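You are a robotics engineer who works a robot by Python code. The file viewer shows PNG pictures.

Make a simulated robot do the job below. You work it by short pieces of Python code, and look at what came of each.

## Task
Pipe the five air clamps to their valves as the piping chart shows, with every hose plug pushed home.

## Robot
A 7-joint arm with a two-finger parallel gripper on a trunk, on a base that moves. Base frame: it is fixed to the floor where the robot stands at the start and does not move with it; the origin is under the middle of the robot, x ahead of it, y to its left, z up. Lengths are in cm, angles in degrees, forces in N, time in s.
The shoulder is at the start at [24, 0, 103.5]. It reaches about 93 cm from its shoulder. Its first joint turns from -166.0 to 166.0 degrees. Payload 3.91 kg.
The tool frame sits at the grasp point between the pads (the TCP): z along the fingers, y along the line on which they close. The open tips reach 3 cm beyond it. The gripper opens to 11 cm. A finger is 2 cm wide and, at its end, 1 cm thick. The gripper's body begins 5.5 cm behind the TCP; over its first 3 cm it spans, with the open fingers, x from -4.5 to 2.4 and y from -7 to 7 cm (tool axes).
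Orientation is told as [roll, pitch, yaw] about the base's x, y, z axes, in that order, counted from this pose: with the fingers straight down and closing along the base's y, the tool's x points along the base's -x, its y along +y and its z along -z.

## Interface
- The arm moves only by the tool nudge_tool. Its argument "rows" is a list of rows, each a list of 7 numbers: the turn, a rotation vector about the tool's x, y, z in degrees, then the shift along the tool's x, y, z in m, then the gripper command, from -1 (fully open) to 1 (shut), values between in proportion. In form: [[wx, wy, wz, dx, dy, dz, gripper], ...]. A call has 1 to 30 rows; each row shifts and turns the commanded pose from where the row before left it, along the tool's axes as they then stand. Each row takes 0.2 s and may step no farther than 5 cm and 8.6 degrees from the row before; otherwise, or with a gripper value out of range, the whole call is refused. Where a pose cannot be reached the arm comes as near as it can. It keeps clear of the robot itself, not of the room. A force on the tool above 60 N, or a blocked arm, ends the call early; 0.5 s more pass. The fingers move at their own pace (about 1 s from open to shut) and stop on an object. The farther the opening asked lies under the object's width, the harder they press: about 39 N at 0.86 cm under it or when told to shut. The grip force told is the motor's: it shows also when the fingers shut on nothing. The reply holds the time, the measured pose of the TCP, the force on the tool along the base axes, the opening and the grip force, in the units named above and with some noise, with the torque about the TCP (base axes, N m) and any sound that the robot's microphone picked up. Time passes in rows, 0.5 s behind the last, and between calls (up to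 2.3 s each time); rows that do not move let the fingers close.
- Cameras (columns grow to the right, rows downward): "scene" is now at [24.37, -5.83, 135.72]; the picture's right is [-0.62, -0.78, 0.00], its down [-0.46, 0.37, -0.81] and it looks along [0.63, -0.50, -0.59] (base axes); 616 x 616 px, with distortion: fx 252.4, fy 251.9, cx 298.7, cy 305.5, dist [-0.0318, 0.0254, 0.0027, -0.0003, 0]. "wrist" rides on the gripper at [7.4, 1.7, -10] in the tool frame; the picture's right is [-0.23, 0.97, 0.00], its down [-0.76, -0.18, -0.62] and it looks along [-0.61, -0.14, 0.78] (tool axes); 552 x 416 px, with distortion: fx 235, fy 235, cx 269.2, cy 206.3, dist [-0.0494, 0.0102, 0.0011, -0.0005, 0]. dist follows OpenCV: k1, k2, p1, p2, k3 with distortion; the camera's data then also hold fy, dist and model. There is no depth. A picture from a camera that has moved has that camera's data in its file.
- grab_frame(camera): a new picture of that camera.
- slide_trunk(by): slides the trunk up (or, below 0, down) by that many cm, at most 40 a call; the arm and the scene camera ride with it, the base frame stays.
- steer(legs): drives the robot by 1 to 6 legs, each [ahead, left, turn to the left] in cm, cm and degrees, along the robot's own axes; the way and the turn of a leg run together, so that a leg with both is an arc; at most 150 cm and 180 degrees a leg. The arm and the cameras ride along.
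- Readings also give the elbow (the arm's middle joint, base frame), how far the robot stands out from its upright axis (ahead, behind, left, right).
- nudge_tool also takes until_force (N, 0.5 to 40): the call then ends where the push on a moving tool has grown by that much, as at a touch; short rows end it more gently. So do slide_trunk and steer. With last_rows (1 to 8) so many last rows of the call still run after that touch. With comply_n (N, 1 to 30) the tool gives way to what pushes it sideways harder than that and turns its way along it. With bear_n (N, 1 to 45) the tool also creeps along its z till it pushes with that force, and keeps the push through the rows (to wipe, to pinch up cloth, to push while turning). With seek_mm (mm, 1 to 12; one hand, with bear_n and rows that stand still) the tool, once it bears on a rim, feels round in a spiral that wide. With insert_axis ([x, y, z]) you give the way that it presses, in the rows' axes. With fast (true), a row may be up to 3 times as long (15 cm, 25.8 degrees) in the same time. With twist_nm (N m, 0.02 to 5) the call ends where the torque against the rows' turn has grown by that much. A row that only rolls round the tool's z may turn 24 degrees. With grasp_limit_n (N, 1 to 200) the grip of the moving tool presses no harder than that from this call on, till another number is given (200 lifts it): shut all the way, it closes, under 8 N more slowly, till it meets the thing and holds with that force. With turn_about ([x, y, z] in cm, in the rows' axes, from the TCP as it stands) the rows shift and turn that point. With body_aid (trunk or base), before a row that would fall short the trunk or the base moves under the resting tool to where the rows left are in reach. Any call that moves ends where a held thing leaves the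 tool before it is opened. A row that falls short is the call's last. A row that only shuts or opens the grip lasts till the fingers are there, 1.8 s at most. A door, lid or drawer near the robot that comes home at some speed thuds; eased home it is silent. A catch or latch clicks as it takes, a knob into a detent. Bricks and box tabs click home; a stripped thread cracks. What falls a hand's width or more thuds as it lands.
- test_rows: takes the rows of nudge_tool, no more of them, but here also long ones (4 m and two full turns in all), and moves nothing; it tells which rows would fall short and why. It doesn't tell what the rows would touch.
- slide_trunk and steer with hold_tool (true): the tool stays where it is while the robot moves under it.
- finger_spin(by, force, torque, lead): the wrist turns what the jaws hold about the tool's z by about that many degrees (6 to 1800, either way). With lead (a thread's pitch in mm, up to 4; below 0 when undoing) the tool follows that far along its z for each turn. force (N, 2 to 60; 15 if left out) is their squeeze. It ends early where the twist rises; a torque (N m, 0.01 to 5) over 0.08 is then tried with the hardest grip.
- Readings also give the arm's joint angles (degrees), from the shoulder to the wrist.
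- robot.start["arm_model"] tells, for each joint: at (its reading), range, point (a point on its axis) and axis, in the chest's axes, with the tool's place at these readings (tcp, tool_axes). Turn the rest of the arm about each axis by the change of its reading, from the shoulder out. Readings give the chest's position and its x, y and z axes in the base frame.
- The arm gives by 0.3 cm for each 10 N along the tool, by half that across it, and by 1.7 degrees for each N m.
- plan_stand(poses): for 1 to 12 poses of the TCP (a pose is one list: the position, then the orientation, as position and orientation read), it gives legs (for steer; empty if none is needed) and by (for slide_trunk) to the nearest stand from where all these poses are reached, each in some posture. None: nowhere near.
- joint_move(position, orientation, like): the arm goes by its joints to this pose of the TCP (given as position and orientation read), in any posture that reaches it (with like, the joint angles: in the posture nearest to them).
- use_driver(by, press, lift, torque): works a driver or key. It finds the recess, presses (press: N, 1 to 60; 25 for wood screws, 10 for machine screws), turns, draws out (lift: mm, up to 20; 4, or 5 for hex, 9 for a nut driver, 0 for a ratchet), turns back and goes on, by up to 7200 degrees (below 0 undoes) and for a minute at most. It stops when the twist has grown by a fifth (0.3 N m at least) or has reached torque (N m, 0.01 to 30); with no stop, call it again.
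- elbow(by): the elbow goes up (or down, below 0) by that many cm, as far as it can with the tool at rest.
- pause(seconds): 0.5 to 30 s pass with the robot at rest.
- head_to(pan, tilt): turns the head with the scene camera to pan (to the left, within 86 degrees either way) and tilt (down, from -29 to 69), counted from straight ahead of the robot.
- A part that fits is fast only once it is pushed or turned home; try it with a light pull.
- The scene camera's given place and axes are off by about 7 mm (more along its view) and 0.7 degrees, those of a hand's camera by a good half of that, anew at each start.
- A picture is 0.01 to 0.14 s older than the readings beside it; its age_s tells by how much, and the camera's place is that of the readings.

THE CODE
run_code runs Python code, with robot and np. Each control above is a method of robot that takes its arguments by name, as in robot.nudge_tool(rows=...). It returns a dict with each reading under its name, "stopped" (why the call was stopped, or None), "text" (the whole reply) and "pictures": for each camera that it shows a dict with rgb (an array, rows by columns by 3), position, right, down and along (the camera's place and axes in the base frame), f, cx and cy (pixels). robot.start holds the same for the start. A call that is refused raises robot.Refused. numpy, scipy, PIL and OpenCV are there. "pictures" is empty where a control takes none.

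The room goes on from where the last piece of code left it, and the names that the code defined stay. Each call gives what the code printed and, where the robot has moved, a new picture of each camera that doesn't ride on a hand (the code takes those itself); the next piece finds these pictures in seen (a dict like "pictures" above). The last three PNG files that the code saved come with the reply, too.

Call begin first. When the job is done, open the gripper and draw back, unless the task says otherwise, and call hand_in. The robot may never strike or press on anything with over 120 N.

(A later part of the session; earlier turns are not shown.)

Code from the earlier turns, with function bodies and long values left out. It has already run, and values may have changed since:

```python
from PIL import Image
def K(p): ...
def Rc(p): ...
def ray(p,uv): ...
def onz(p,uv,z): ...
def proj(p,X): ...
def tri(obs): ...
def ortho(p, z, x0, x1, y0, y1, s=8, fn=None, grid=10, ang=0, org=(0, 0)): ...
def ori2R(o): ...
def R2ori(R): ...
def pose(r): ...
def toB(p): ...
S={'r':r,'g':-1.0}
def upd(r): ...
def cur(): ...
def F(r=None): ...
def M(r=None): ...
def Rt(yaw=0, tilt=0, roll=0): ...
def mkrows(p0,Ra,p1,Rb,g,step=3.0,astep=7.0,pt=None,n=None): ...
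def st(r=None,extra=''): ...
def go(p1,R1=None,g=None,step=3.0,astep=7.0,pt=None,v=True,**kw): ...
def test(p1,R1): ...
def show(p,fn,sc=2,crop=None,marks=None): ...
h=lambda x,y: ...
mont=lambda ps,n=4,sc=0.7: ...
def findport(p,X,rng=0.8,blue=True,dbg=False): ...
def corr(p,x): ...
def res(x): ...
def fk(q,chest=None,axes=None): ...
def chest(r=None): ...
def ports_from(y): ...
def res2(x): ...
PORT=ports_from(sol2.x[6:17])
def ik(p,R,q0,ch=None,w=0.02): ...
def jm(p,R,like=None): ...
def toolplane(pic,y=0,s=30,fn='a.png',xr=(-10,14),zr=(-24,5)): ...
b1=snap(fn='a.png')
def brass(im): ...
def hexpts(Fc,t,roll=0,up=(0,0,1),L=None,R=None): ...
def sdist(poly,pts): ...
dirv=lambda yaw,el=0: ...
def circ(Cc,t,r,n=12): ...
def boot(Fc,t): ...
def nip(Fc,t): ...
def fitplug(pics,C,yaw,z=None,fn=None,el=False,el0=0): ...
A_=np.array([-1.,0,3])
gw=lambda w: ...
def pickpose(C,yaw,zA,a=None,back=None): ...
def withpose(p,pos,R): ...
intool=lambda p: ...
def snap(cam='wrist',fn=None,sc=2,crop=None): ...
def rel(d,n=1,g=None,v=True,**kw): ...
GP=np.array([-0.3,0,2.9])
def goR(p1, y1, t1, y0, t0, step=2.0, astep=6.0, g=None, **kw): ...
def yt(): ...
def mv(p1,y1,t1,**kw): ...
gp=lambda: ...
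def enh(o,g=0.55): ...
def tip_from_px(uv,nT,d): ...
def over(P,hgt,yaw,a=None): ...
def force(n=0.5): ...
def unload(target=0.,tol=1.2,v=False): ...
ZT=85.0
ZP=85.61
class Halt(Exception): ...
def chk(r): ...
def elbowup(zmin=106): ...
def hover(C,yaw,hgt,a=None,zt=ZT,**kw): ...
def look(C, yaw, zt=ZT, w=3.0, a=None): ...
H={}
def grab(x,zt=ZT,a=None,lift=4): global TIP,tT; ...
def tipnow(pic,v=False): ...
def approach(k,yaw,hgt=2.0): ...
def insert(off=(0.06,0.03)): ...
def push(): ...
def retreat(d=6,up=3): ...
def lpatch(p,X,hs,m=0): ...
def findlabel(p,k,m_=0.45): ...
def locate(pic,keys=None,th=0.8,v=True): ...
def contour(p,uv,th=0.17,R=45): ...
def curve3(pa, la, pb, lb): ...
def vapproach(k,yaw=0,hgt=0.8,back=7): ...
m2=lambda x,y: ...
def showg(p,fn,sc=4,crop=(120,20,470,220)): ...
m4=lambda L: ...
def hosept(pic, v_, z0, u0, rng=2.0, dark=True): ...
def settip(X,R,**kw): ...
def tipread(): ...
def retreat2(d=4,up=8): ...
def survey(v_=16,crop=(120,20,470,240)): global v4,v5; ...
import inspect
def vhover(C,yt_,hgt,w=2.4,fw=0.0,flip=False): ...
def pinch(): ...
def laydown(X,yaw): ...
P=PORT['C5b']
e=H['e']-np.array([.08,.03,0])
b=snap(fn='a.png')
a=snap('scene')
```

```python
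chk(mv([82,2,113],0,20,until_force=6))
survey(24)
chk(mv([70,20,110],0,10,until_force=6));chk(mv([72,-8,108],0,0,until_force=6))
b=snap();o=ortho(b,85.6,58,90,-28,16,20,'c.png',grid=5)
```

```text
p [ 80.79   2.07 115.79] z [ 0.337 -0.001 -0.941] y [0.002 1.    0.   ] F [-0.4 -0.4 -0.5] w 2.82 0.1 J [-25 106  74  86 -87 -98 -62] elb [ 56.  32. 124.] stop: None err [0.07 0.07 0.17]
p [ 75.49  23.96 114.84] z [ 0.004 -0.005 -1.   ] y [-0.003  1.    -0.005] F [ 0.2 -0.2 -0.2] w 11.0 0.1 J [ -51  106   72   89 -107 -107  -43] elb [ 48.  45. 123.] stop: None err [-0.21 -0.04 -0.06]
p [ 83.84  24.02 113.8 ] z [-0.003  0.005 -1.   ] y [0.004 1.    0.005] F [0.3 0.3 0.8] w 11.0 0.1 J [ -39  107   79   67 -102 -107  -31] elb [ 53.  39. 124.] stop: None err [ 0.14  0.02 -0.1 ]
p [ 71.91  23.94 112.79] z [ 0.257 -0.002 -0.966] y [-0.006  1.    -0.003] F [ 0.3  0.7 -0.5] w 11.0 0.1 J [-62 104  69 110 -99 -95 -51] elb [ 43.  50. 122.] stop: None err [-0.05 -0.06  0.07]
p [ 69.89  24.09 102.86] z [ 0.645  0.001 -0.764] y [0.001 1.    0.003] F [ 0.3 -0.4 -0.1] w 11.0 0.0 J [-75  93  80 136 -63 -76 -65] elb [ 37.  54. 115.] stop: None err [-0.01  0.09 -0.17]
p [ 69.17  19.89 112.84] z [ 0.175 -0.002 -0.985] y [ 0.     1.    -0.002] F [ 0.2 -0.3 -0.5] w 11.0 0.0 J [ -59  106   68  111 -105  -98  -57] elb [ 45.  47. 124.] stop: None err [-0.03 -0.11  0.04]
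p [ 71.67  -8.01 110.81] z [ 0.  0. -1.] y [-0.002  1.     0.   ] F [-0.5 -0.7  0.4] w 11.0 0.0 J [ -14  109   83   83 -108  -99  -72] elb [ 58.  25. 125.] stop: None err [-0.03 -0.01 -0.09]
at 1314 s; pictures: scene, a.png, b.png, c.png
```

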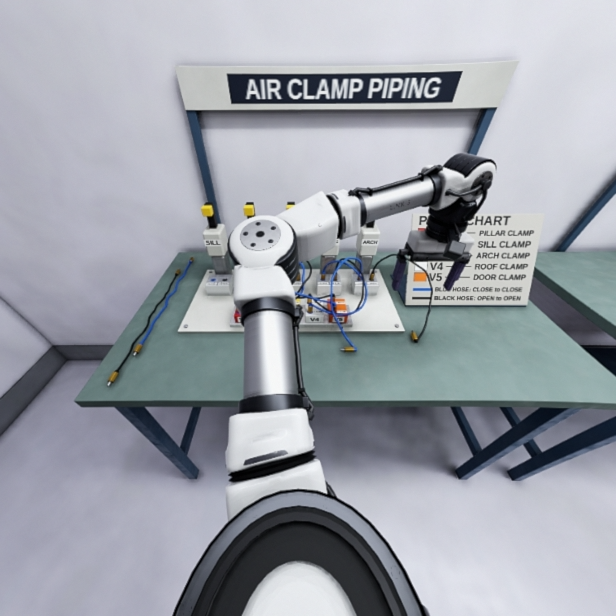

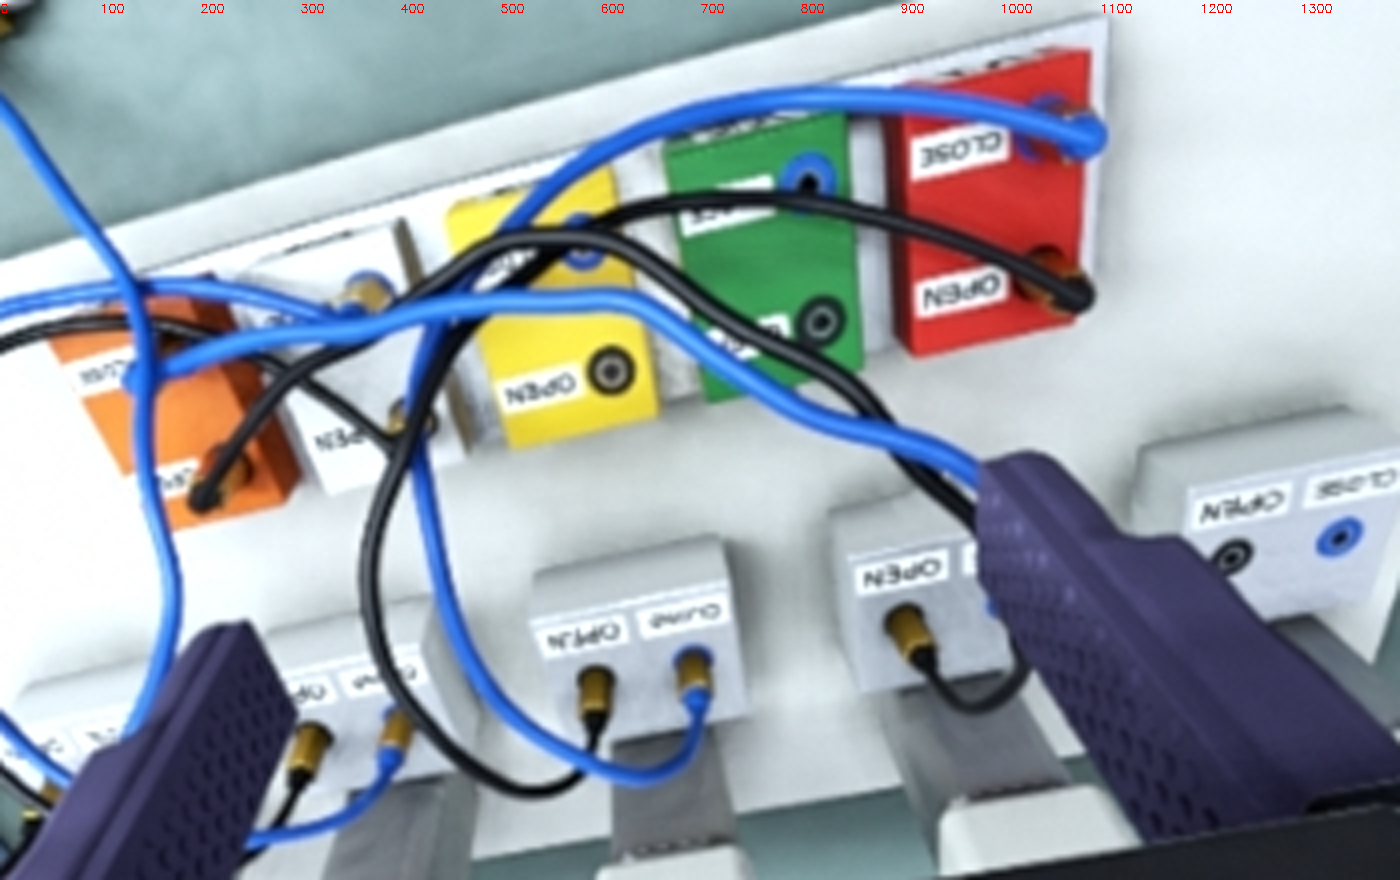

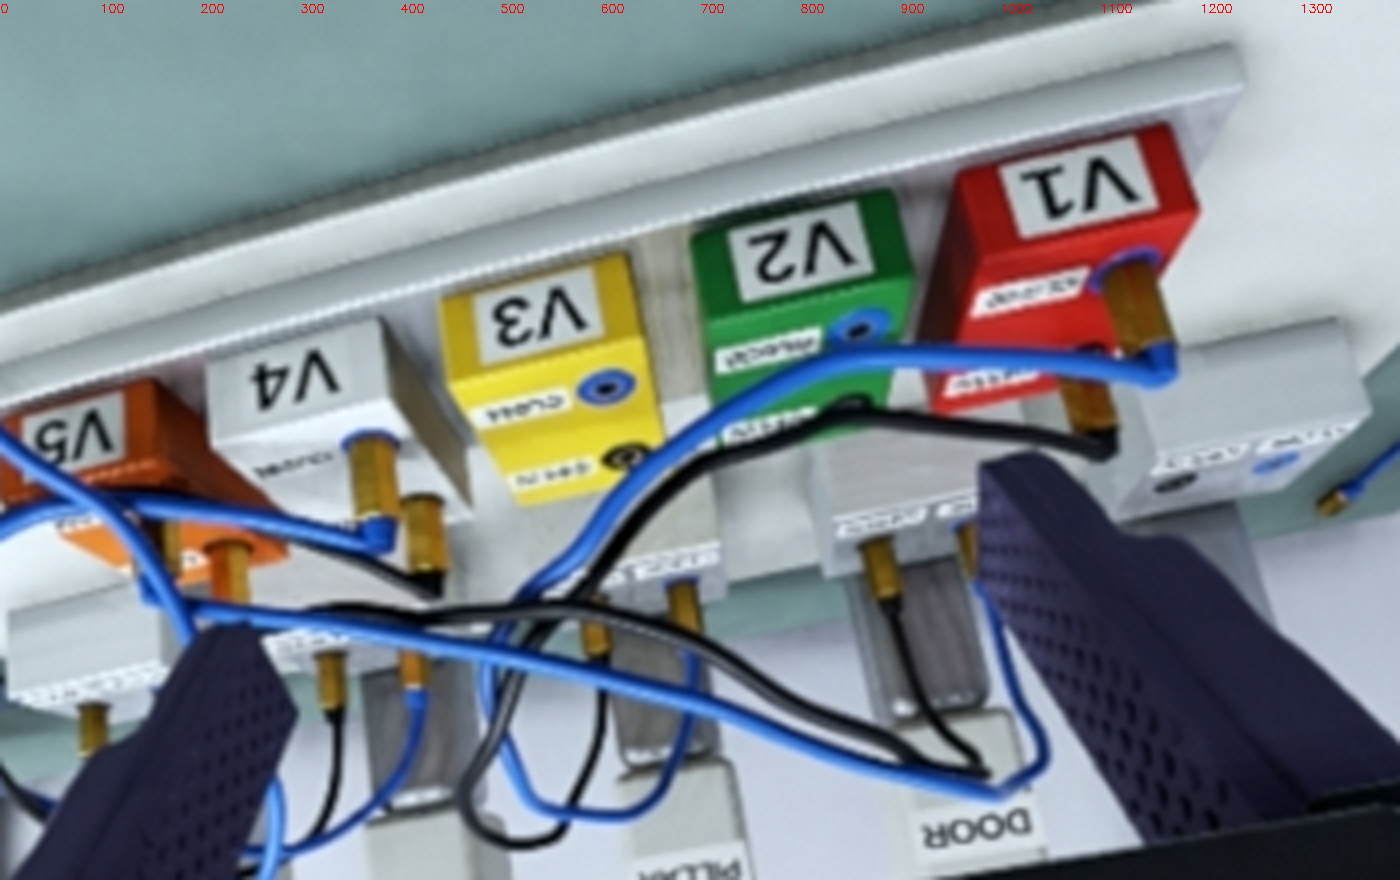

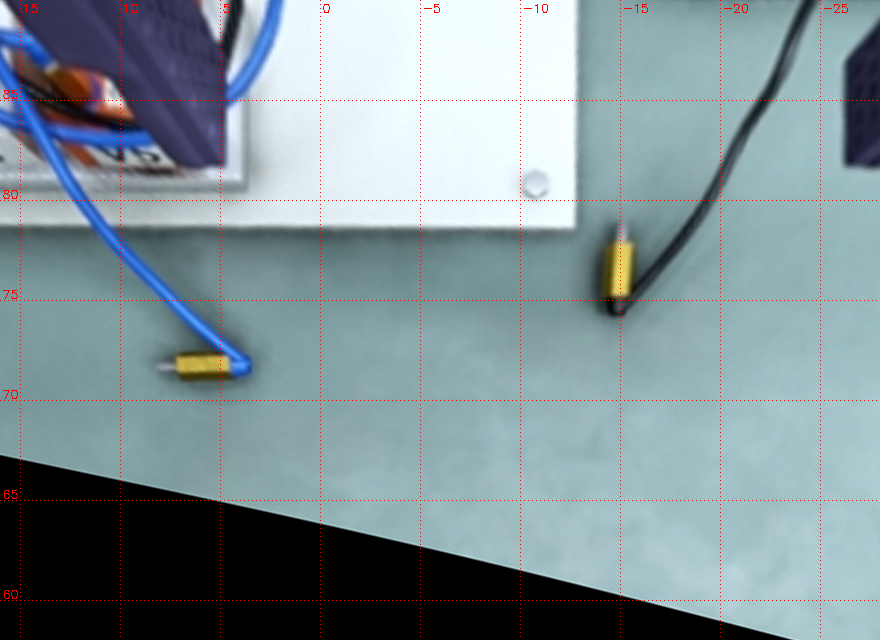

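```python
def vhover(C,yt_,hgt,w=2.4,fw=0.0,y=None):
    y=((yt_+360)%360-180) if y is None else y
    R=Rt(y,0);X=np.r_[np.array(C[:2])+fw*dirv(yt_)[:2],85.0+hgt]
    p=X-R@np.array([0,0.075,3.0]);chk(mv(p+R@GP,y,0,g=gw(w),until_force=6));elbowup()
x,rms=fitplug([b],np.array([76.5,-15,ZP]),0,z=ZP);print(x,rms)
chk(mv([70,-12,106],-90,0,g=gw(2.1),until_force=6));chk(mv([72,-13,102],-170,0,until_force=6))
vhover(x[:3],x[3],6,w=2.1,fw=0.9,y=x[3]-180);p1=snap(fn='a.png');x,rms=fitplug([p1],x[:3],x[3],z=ZP,fn='b.png');print(x,rms)
```

```text
[ 76.313 -14.91   85.61   -3.955  -1.772   0.547  -0.   ] 0.24
p [ 70.03 -11.58 109.1 ] z [ 0.004  0.002 -1.   ] y [ 1.    -0.009  0.003] F [-0.1 -0.2 -0.1] w 2.15 0.1 J [  -8  103   78   84 -101 -103   13] elb [ 59.  22. 121.] stop: None err [0.03 0.12 0.2 ]
p [ 72.21 -12.9  104.8 ] z [-0.004  0.003 -1.   ] y [ 0.181 -0.984 -0.003] F [0.3 0.2 0.9] w 2.15 0.0 J [  -5   97   79   79  -94 -102   95] elb [ 60.  20. 117.] stop: None err [-0.08  0.04 -0.1 ]
p [ 77.29 -15.08  93.99] z [ 0.     0.002 -1.   ] y [-0.07  -0.998 -0.002] F [-0.3 -0.1  0.3] w 2.15 0.2 J [  0  88  85  67 -87 -94 117] elb [ 60.  17. 112.] stop: None err [ 0.08 -0.18 -0.01]
[ 75.973 -14.909  85.61   -2.396   1.463   0.509  -0.   ] 0.31
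at 1326 s; pictures: scene, a.png, b.png
```

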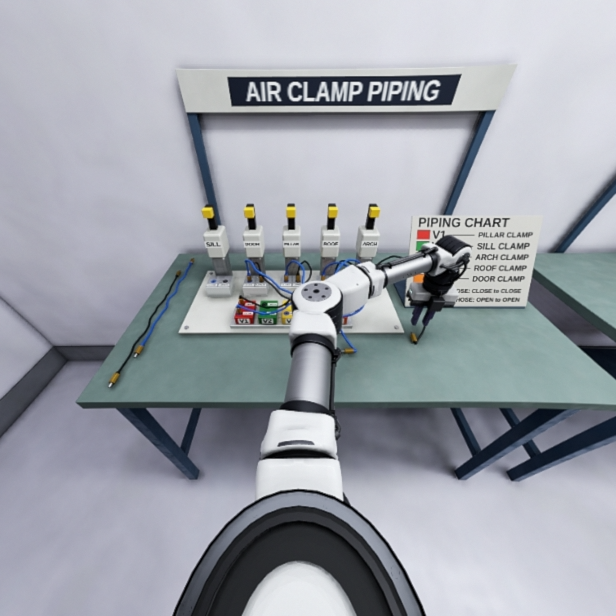

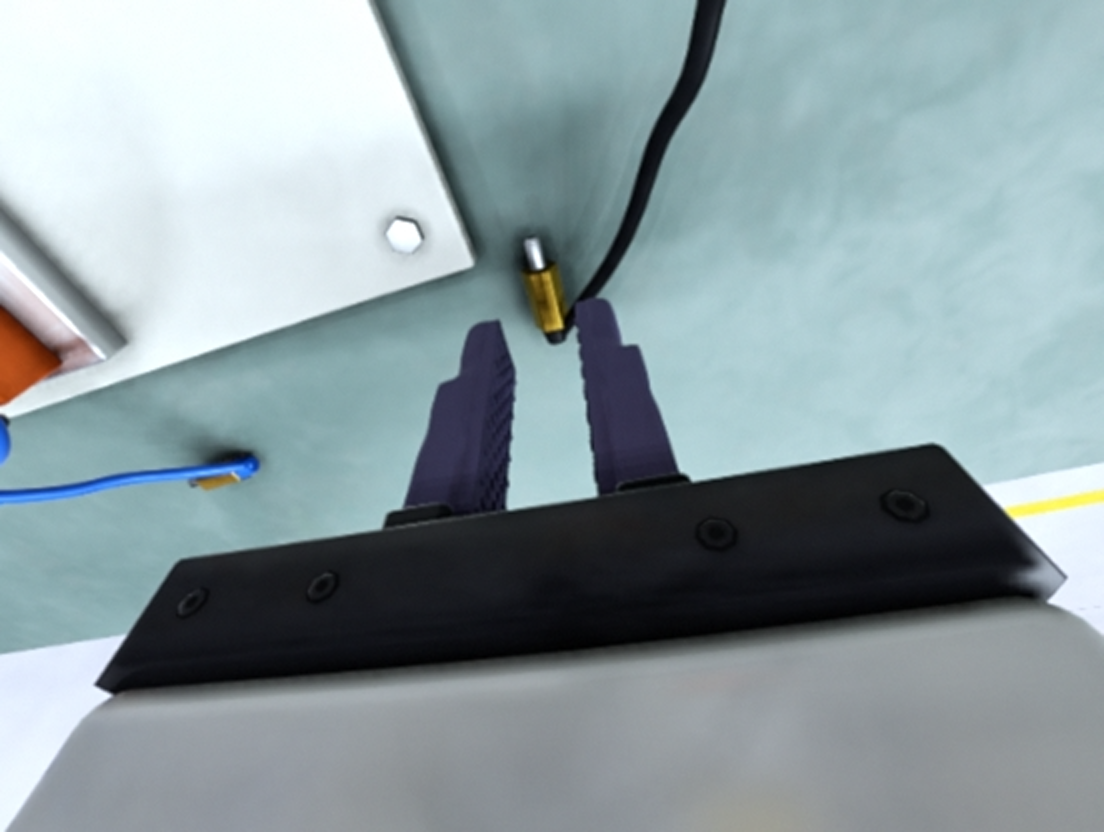

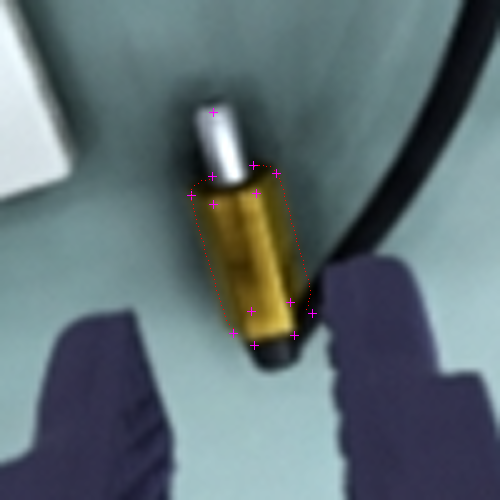

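```python
C=x[:3]+0.15*dirv(x[3]+90)
vhover(C,x[3],1.6,w=2.1,fw=1.25,y=x[3]-180);p1=snap();show(p1,'a.png',6,(210,90,360,220));x,rms=fitplug([p1],x[:3],x[3],z=ZP);print(x,rms)
```

```text
p [ 77.13 -14.51  89.58] z [ 0.003 -0.007 -1.   ] y [-0.045 -0.999  0.007] F [ 0.3 -0.5 -1.4] w 2.15 0.1 J [ -1  85  87  68 -84 -91 116] elb [ 60.  17. 110.] stop: None err [-0.1   0.23 -0.02]
[ 75.941 -14.642  85.61   -3.684   0.592   0.798  -0.   ] 0.58
at 1329 s; pictures: scene, a.png
```

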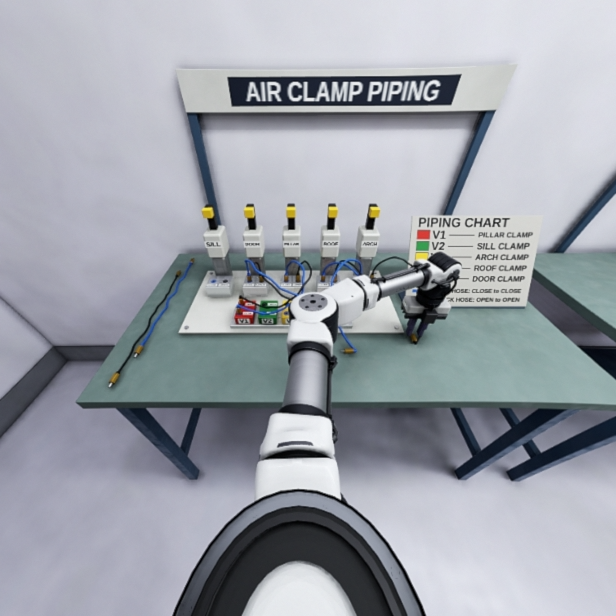

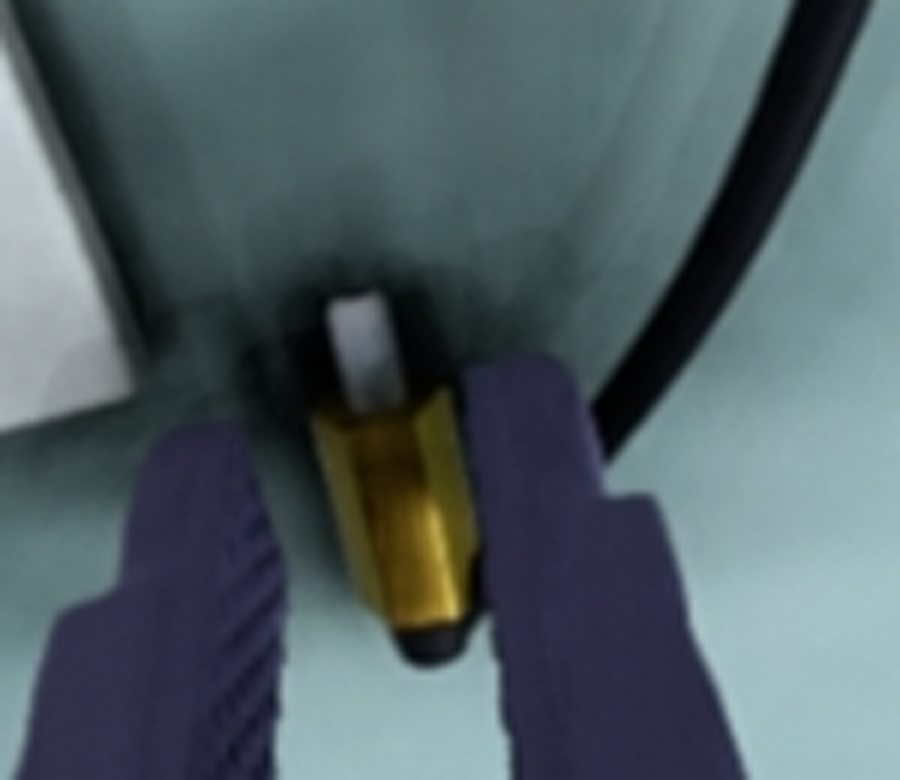

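```python
def pinch(lift=3):
    dz=85.6-(cur()[0][2]-3.0)
    chk(rel([0,0,dz],max(3,int(-dz/.25)),until_force=3.5,v=False))
    r=rel([0,0,-1.2],12,until_force=3,v=False);z=cur()[0][2]-3.0;print('touch',z,r['stopped'] is not None)
    if not r['stopped'] or abs(z-85)>0.25: snap(fn='a.png');raise Halt('odd touch')
    rel([0,0,0.1],1,v=False);rel([0,0,0],1,g=1.0,v=False);H['pz']=cur()[0][2];rel([0,0,lift],3)
    if not 1.05<S['r']['width']<1.5: raise Halt('odd width')
pinch(2);b0=snap()
chk(mv([71,-13,87.5],-90,0,step=1,until_force=5));chk(mv([67.5,-12,87.2],-8,0,step=1,until_force=5));b1=snap()
Image.fromarray(np.hstack([show(q,None,1.5) for q in (b0,b1)])).save('a.png')
a=snap('scene');show(a,'b.png',3,(280,170,580,430))
```

```text
touch 85.49 True
Traceback (most recent call last):
  File "code113", line 8, in <module>
    pinch(2);b0=snap()
    ~~~~~^^^
  File "code113", line 5, in pinch
    if not r['stopped'] or abs(z-85)>0.25: snap(fn='a.png');raise Halt('odd touch')
                                                            ^^^^^^^^^^^^^^^^^^^^^^^
Halt: odd touch
at 1331 s; pictures: scene, a.png
```

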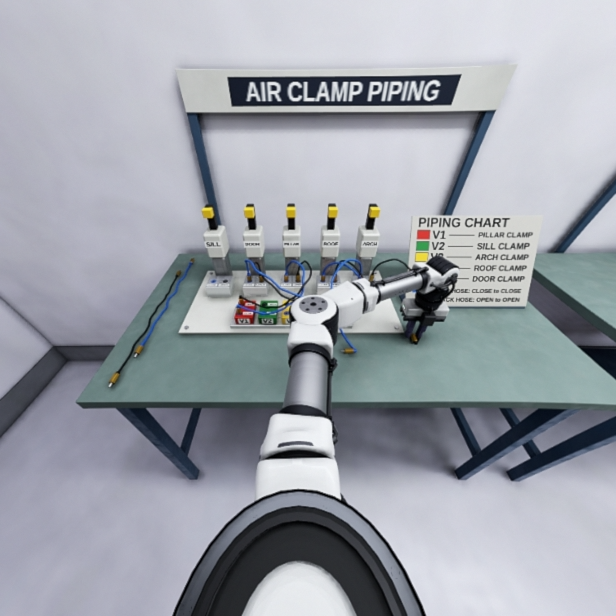

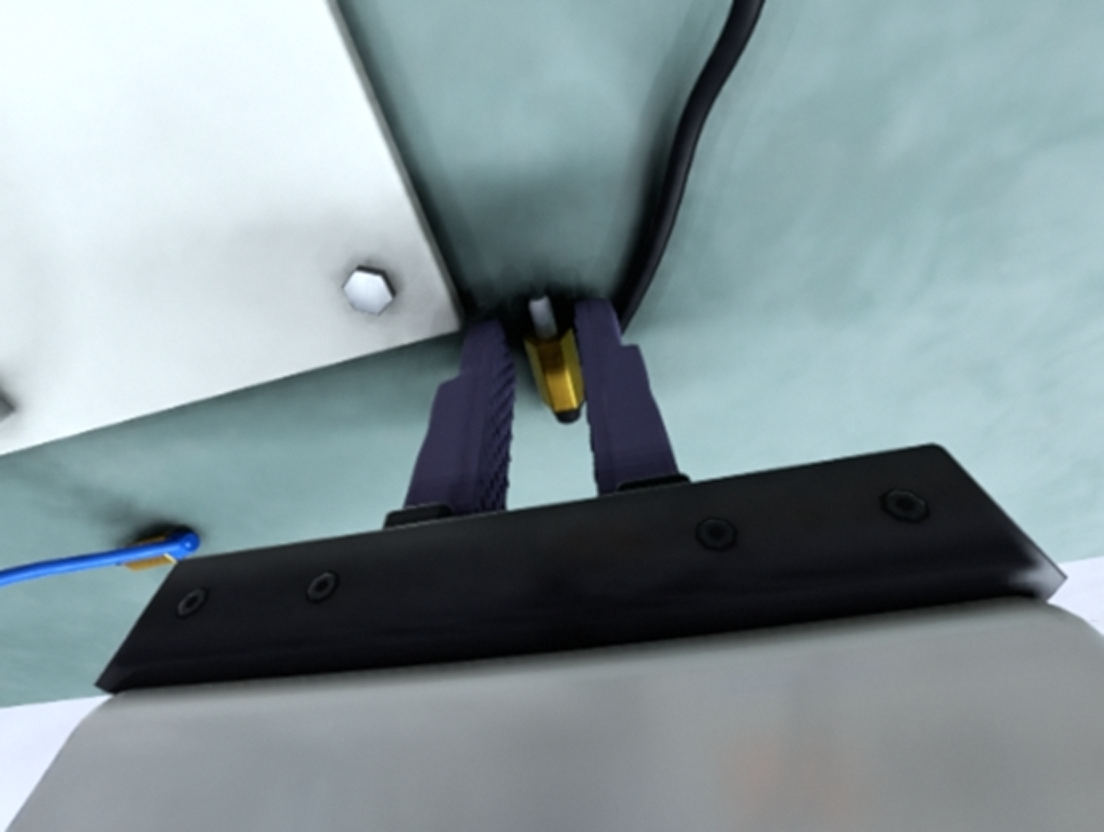

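```python
rel([0,0,0.2],2);p1=snap();x,rms=fitplug([p1],x[:3],x[3],z=ZP);print(x,rms)
piv=x[:3]-2.2*dirv(x[3]);z=cur()[0][2]-2.9;y0=S['yaw']
for d in (10,25,40,55):
    X=piv+2.7*dirv(x[3]+d);X[2]=z
    chk(mv(X+Rt(y0+d,0)@np.array([-0.3,0,0]),y0+d,0,step=0.3,astep=4,until_force=4))
p1=snap(fn='a.png');x,rms=fitplug([p1],piv+2.2*dirv(x[3]+55),x[3]+55,z=ZP,fn='b.png');print(x,rms)
```

```text
p [ 77.28 -14.61  88.82] z [ 0.001 -0.009 -1.   ] y [-0.045 -0.999  0.009] F [-0.9 -0.2 -0.1] w 2.12 0.0 J [ -1  84  87  68 -83 -90 116] elb [ 60.  17. 109.] stop: None 
[ 75.865 -14.751  85.61   -2.02    1.284   0.931   0.   ] 0.79
p [ 76.25 -14.36  88.66] z [ 0.001  0.007 -1.   ] y [ 0.132 -0.991 -0.007] F [0.6 0.4 0.7] w 2.12 0.2 J [ -2  83  87  71 -82 -91 104] elb [ 60.  18. 109.] stop: None err [-0.09 -0.06 -0.16]
p [ 76.25 -13.65  88.73] z [ 0.004 -0.    -1.   ] y [ 0.386 -0.923  0.002] F [-1.  -0.1 -0.5] w 2.12 0.2 J [ -3  82  86  72 -82 -91  89] elb [ 60.  19. 109.] stop: None err [ 0.1  -0.03 -0.09]
p [ 75.68 -13.02  88.82] z [-0.003 -0.002 -1.   ] y [ 0.613 -0.79   0.   ] F [-0.7 -0.7 -0.3] w 2.12 0.1 J [ -4  82  85  74 -81 -92  73] elb [ 60.  20. 109.] stop: None err [-0.11 -0.01  0.  ]
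p [ 75.42 -12.46  88.94] z [ 0.001 -0.005 -1.   ] y [ 0.793 -0.609  0.003] F [ 0.6 -0.1 -0.1] w 2.12 0.1 J [ -6  82  85  76 -81 -92  58] elb [ 60.  20. 108.] stop: None err [0.13 0.06 0.12]
[ 74.523 -13.766  85.61   37.101  -1.064   0.276   0.   ] 0.64
at 1338 s; pictures: scene, a.png, b.png
```

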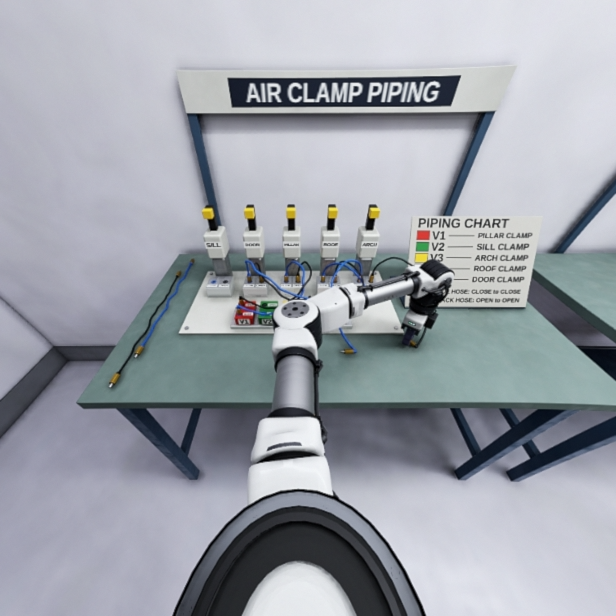

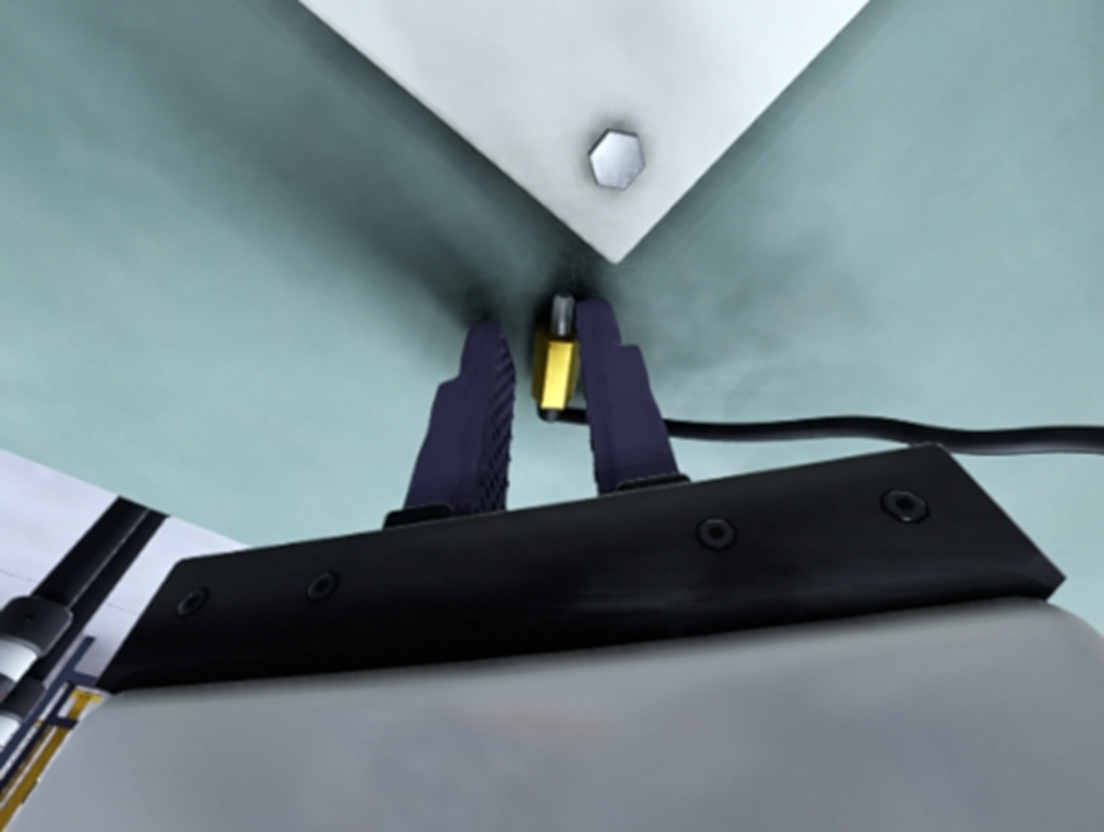

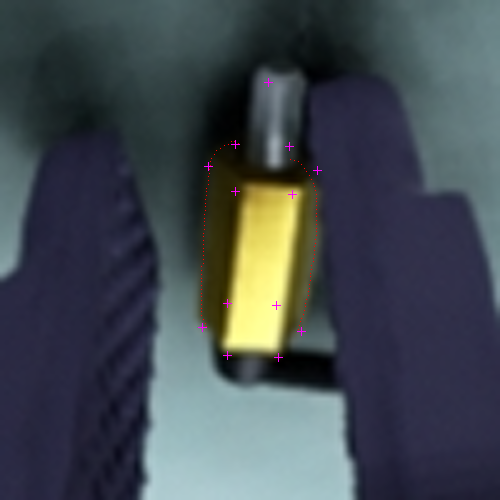

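```python
ANG,BACK=45,1.8
chk(rel([0,0,6],6,until_force=5,v=False));p1=snap();x,rms=fitplug([p1],x[:3],x[3],z=ZP);print(x,rms)
x=look(x[:3],x[3],w=2.4);snap(fn='a.png')
```

```text
[ 74.386 -13.645  85.61   35.447  -0.222   0.112   0.   ] 0.21
p [ 73.03 -14.85  94.83] z [ 0.574  0.41  -0.708] y [ 0.578 -0.816 -0.004] F [ 0.2  0.1 -0.2] w 2.44 0.1 J [   8  100  105   86  -66 -104   53] elb [ 59.  12. 118.] stop: None err [ 0.2 -0.1  0. ]
fit1 [ 74.554 -13.706  85.61   34.94    1.019   0.384  -0.   ] 0.25
p [ 72.89 -14.69  90.39] z [ 0.579  0.412 -0.703] y [ 0.579 -0.815 -0.   ] F [ 0.2 -0.7 -0.2] w 2.44 0.1 J [   9   96  109   86  -63 -101   50] elb [ 59.  11. 116.] stop: None err [-0.1   0.11  0.06]
fit2 [ 74.569 -13.619  85.61   34.425   2.254   0.59   -0.   ] 0.29
at 1344 s; pictures: scene, a.png
```

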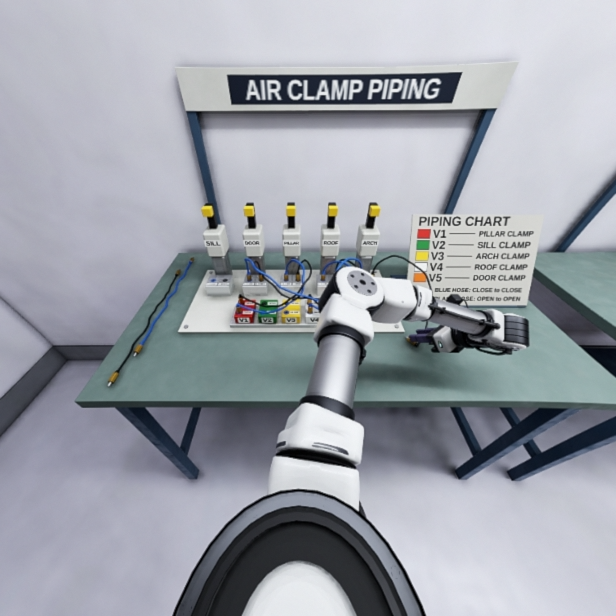

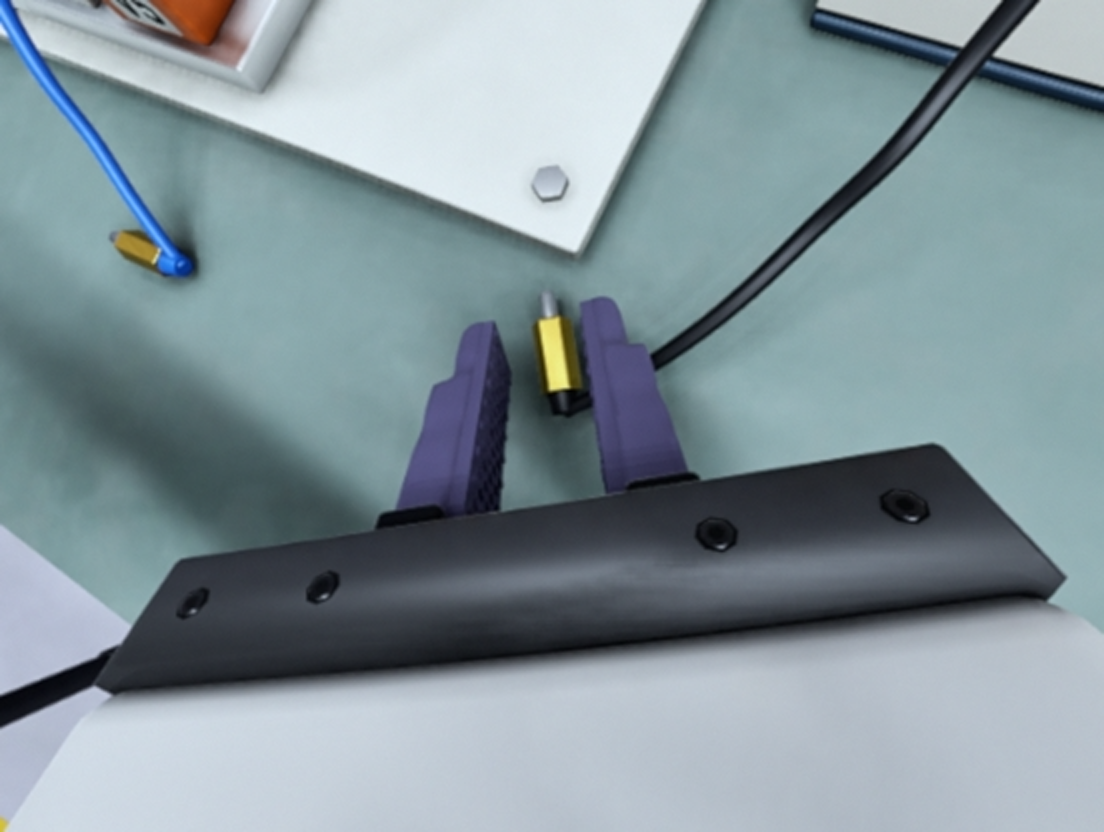

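```python
grab(x)
```

```text
touch A [ 74.213 -13.804  84.957] True
in tool [ 0.564 -0.037  3.694] [0.71  0.01  0.705] roll 3.0 0.35
p [ 73.   -14.68  91.72] z [ 0.581  0.399 -0.71 ] y [ 0.564 -0.826 -0.004] F [ 0.5  0.7 -0.2] w 1.36 39.1 J [   8   97  107   86  -63 -102   52] elb [ 59.  12. 116.] stop: None
at 1349 s; pictures: scene, b.png
```

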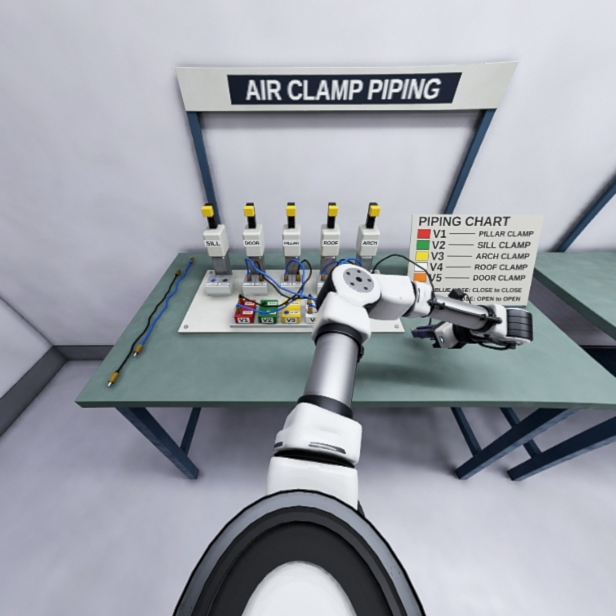

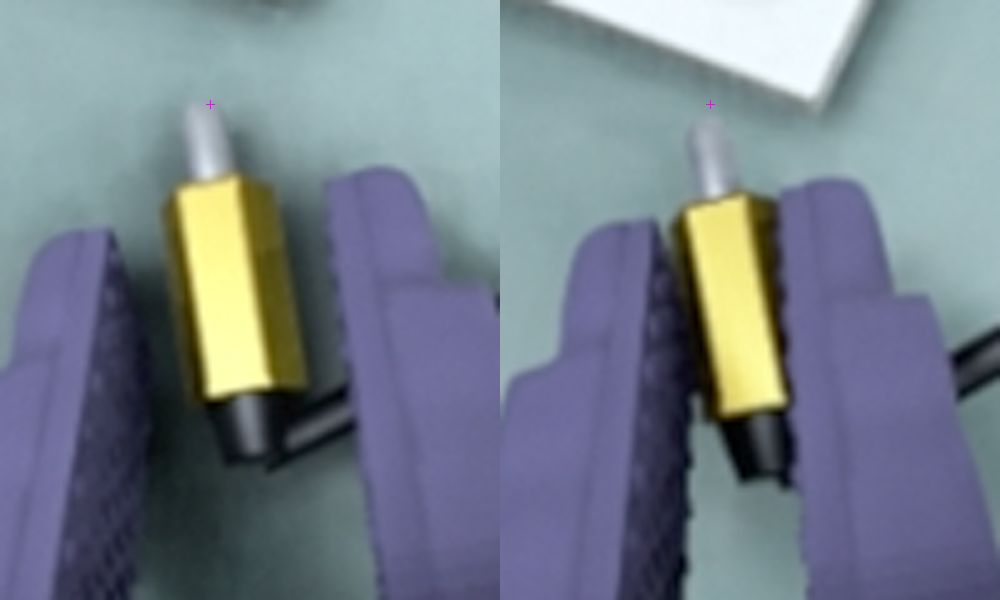

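```python
chk(mv([70,-12,90],-90,-45,step=1,until_force=5))
p_,R_=pickpose([66,-10,ZP],160,ZT+2.5);chk(mv(p_+R_@GP,-20,-45,step=1,until_force=5))
chk(rel([0,0,-1.8],4,until_force=4,v=False))
r=rel([0,0,-1.2],12,until_force=2.5,v=False);print((cur()[0]+cur()[1]@A_),r['stopped'])
rel([0,0,0],1,g=gw(2.4),v=False);chk(rel([0,0,3],4,until_force=5,v=False))
p1=snap(fn='a.png');x,rms=fitplug([p1],np.array([66,-10,ZP]),160,z=ZP);print(x,rms)
```

```text
p [ 70.04 -13.92  92.43] z [ 0.002  0.706 -0.708] y [ 1.    -0.003  0.   ] F [-1.3  0.4 -0.7] w 1.35 38.7 J [  22   98  118   55 -100 -115   20] elb [ 56.   4. 116.] stop: None err [ 0.04 -0.08  0.17]
p [ 67.7  -10.69  90.3 ] z [-0.663  0.239 -0.71 ] y [ 0.341  0.94  -0.002] F [-0.5 -0.7  0.1] w 1.35 38.6 J [  10   96  122   51 -141 -108  -34] elb [ 59.  11. 115.] stop: None err [-0.1  -0.03 -0.03]
[ 66.467 -10.039  84.977] stopped in row 9: the force on the tool changed by as much as was asked; the commanded pose now lies on the row's line, as far along as the tool got
[ 66.31  -10.028  85.61  160.309   1.755   0.257  -0.   ] 0.21
at 1361 s; pictures: scene, a.png
```

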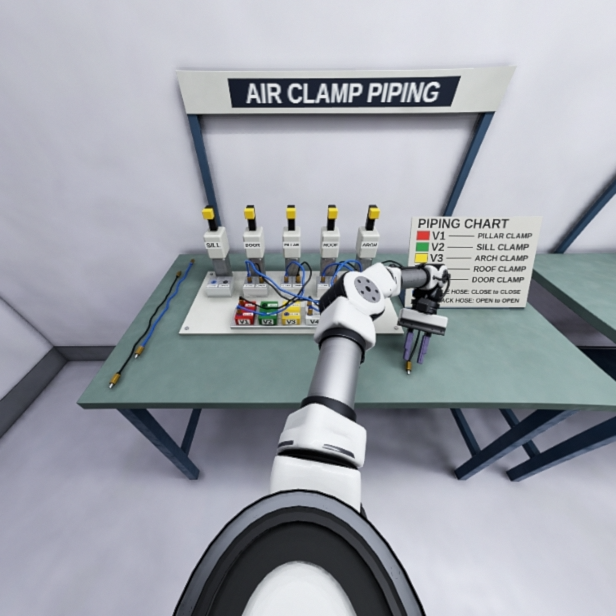

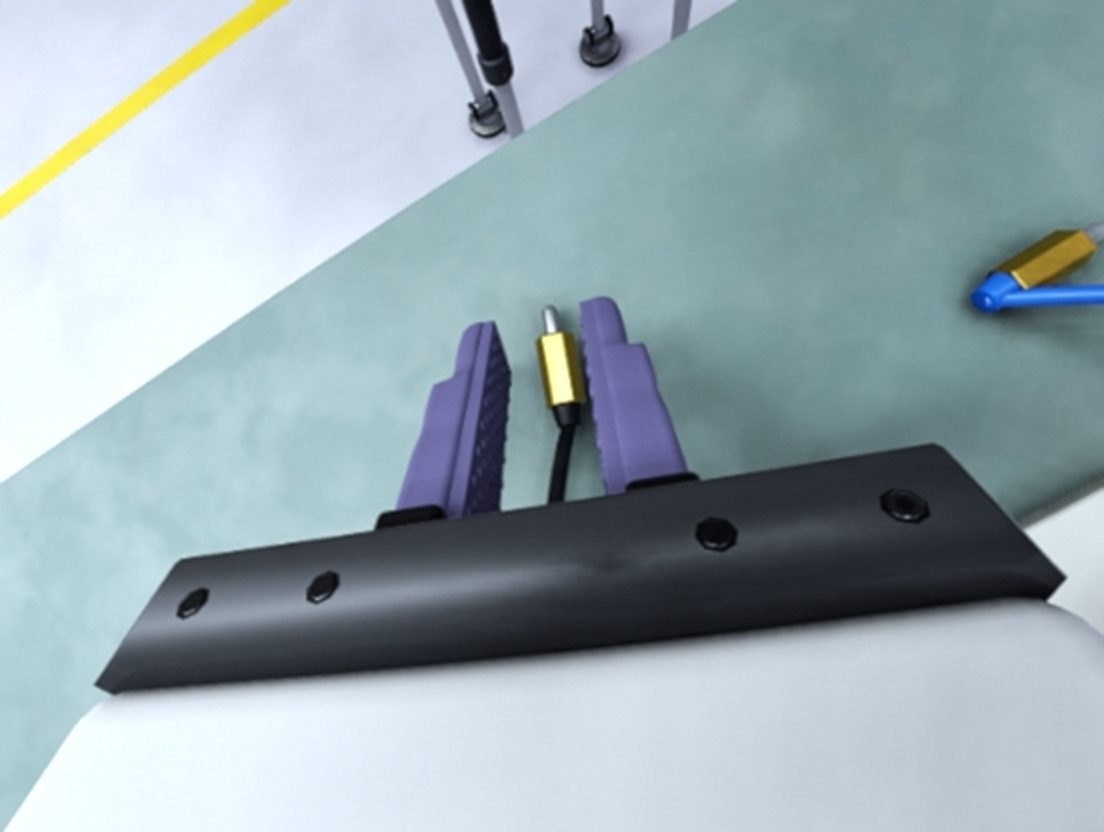

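```python
grab(x)
```

```text
touch A [ 66.896 -10.031  85.082] True
in tool [ 0.661 -0.094  3.798] [0.707 0.017 0.707] roll 2.0 0.19
p [ 68.09 -10.7   91.97] z [-0.664  0.244 -0.707] y [0.34  0.94  0.005] F [-0.3 -0.2  0.5] w 1.36 39.1 J [  10   94  117   49 -137 -111  -36] elb [ 59.  11. 116.] stop: None
at 1366 s; pictures: scene, b.png
```

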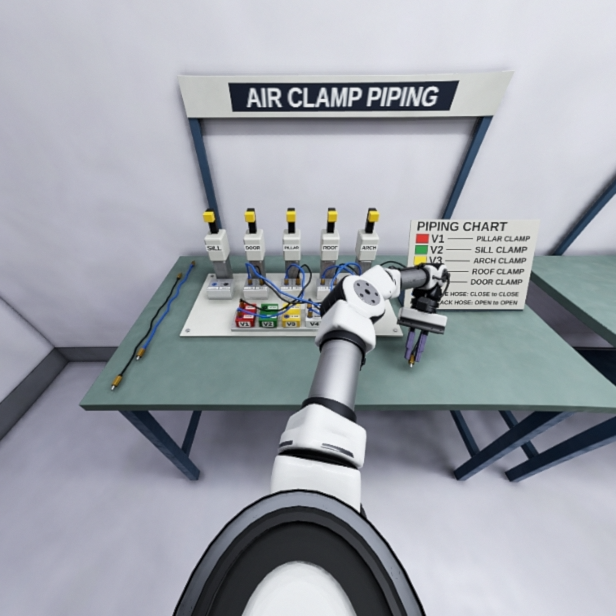

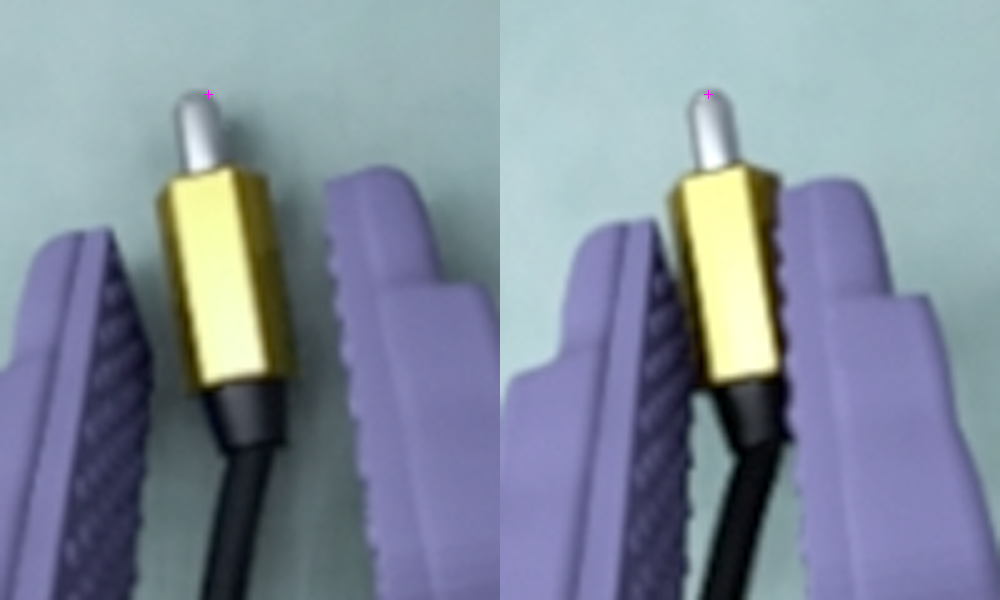

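```python
chk(mv([70,-8,103],-10,-10,step=1.5,until_force=5))
chk(mv([76,6,110],0,20,step=1.5,until_force=5))
P=PORT['V3k'];p_,R_=over(P+[0.8,0,0],12.5,0)
chk(mv(p_+R_@GP,0,45,step=1.2,until_force=5));elbowup()
b=snap(fn='a.png');a=snap('scene');show(a,'b.png',3,(200,170,500,430))
```

```text
p [ 70.29  -7.98 105.76] z [-0.175  0.03  -0.984] y [0.168 0.986 0.   ] F [-0.1 -0.1 -0.8] w 1.36 39.4 J [ -12  111   97   82 -121  -92  -59] elb [ 58.  24. 127.] stop: None err [ 0.09  0.06 -0.15]
p [ 74.81   5.96 112.65] z [ 0.342 -0.001 -0.94 ] y [-0.003  1.    -0.002] F [-0.2  0.3 -0.2] w 1.36 38.4 J [-38 108  78 105 -92 -90 -70] elb [ 53.  38. 126.] stop: None err [ 0.08 -0.04  0.03]
p [ 85.26  23.83 107.64] z [ 0.71  -0.001 -0.705] y [0.005 1.    0.002] F [0.1 0.1 0. ] w 1.36 38.5 J [-60  98  84 109 -62 -65 -57] elb [ 45.  49. 120.] stop: None err [0.16 0.05 0.02]
at 1388 s; pictures: scene, a.png, b.png
```

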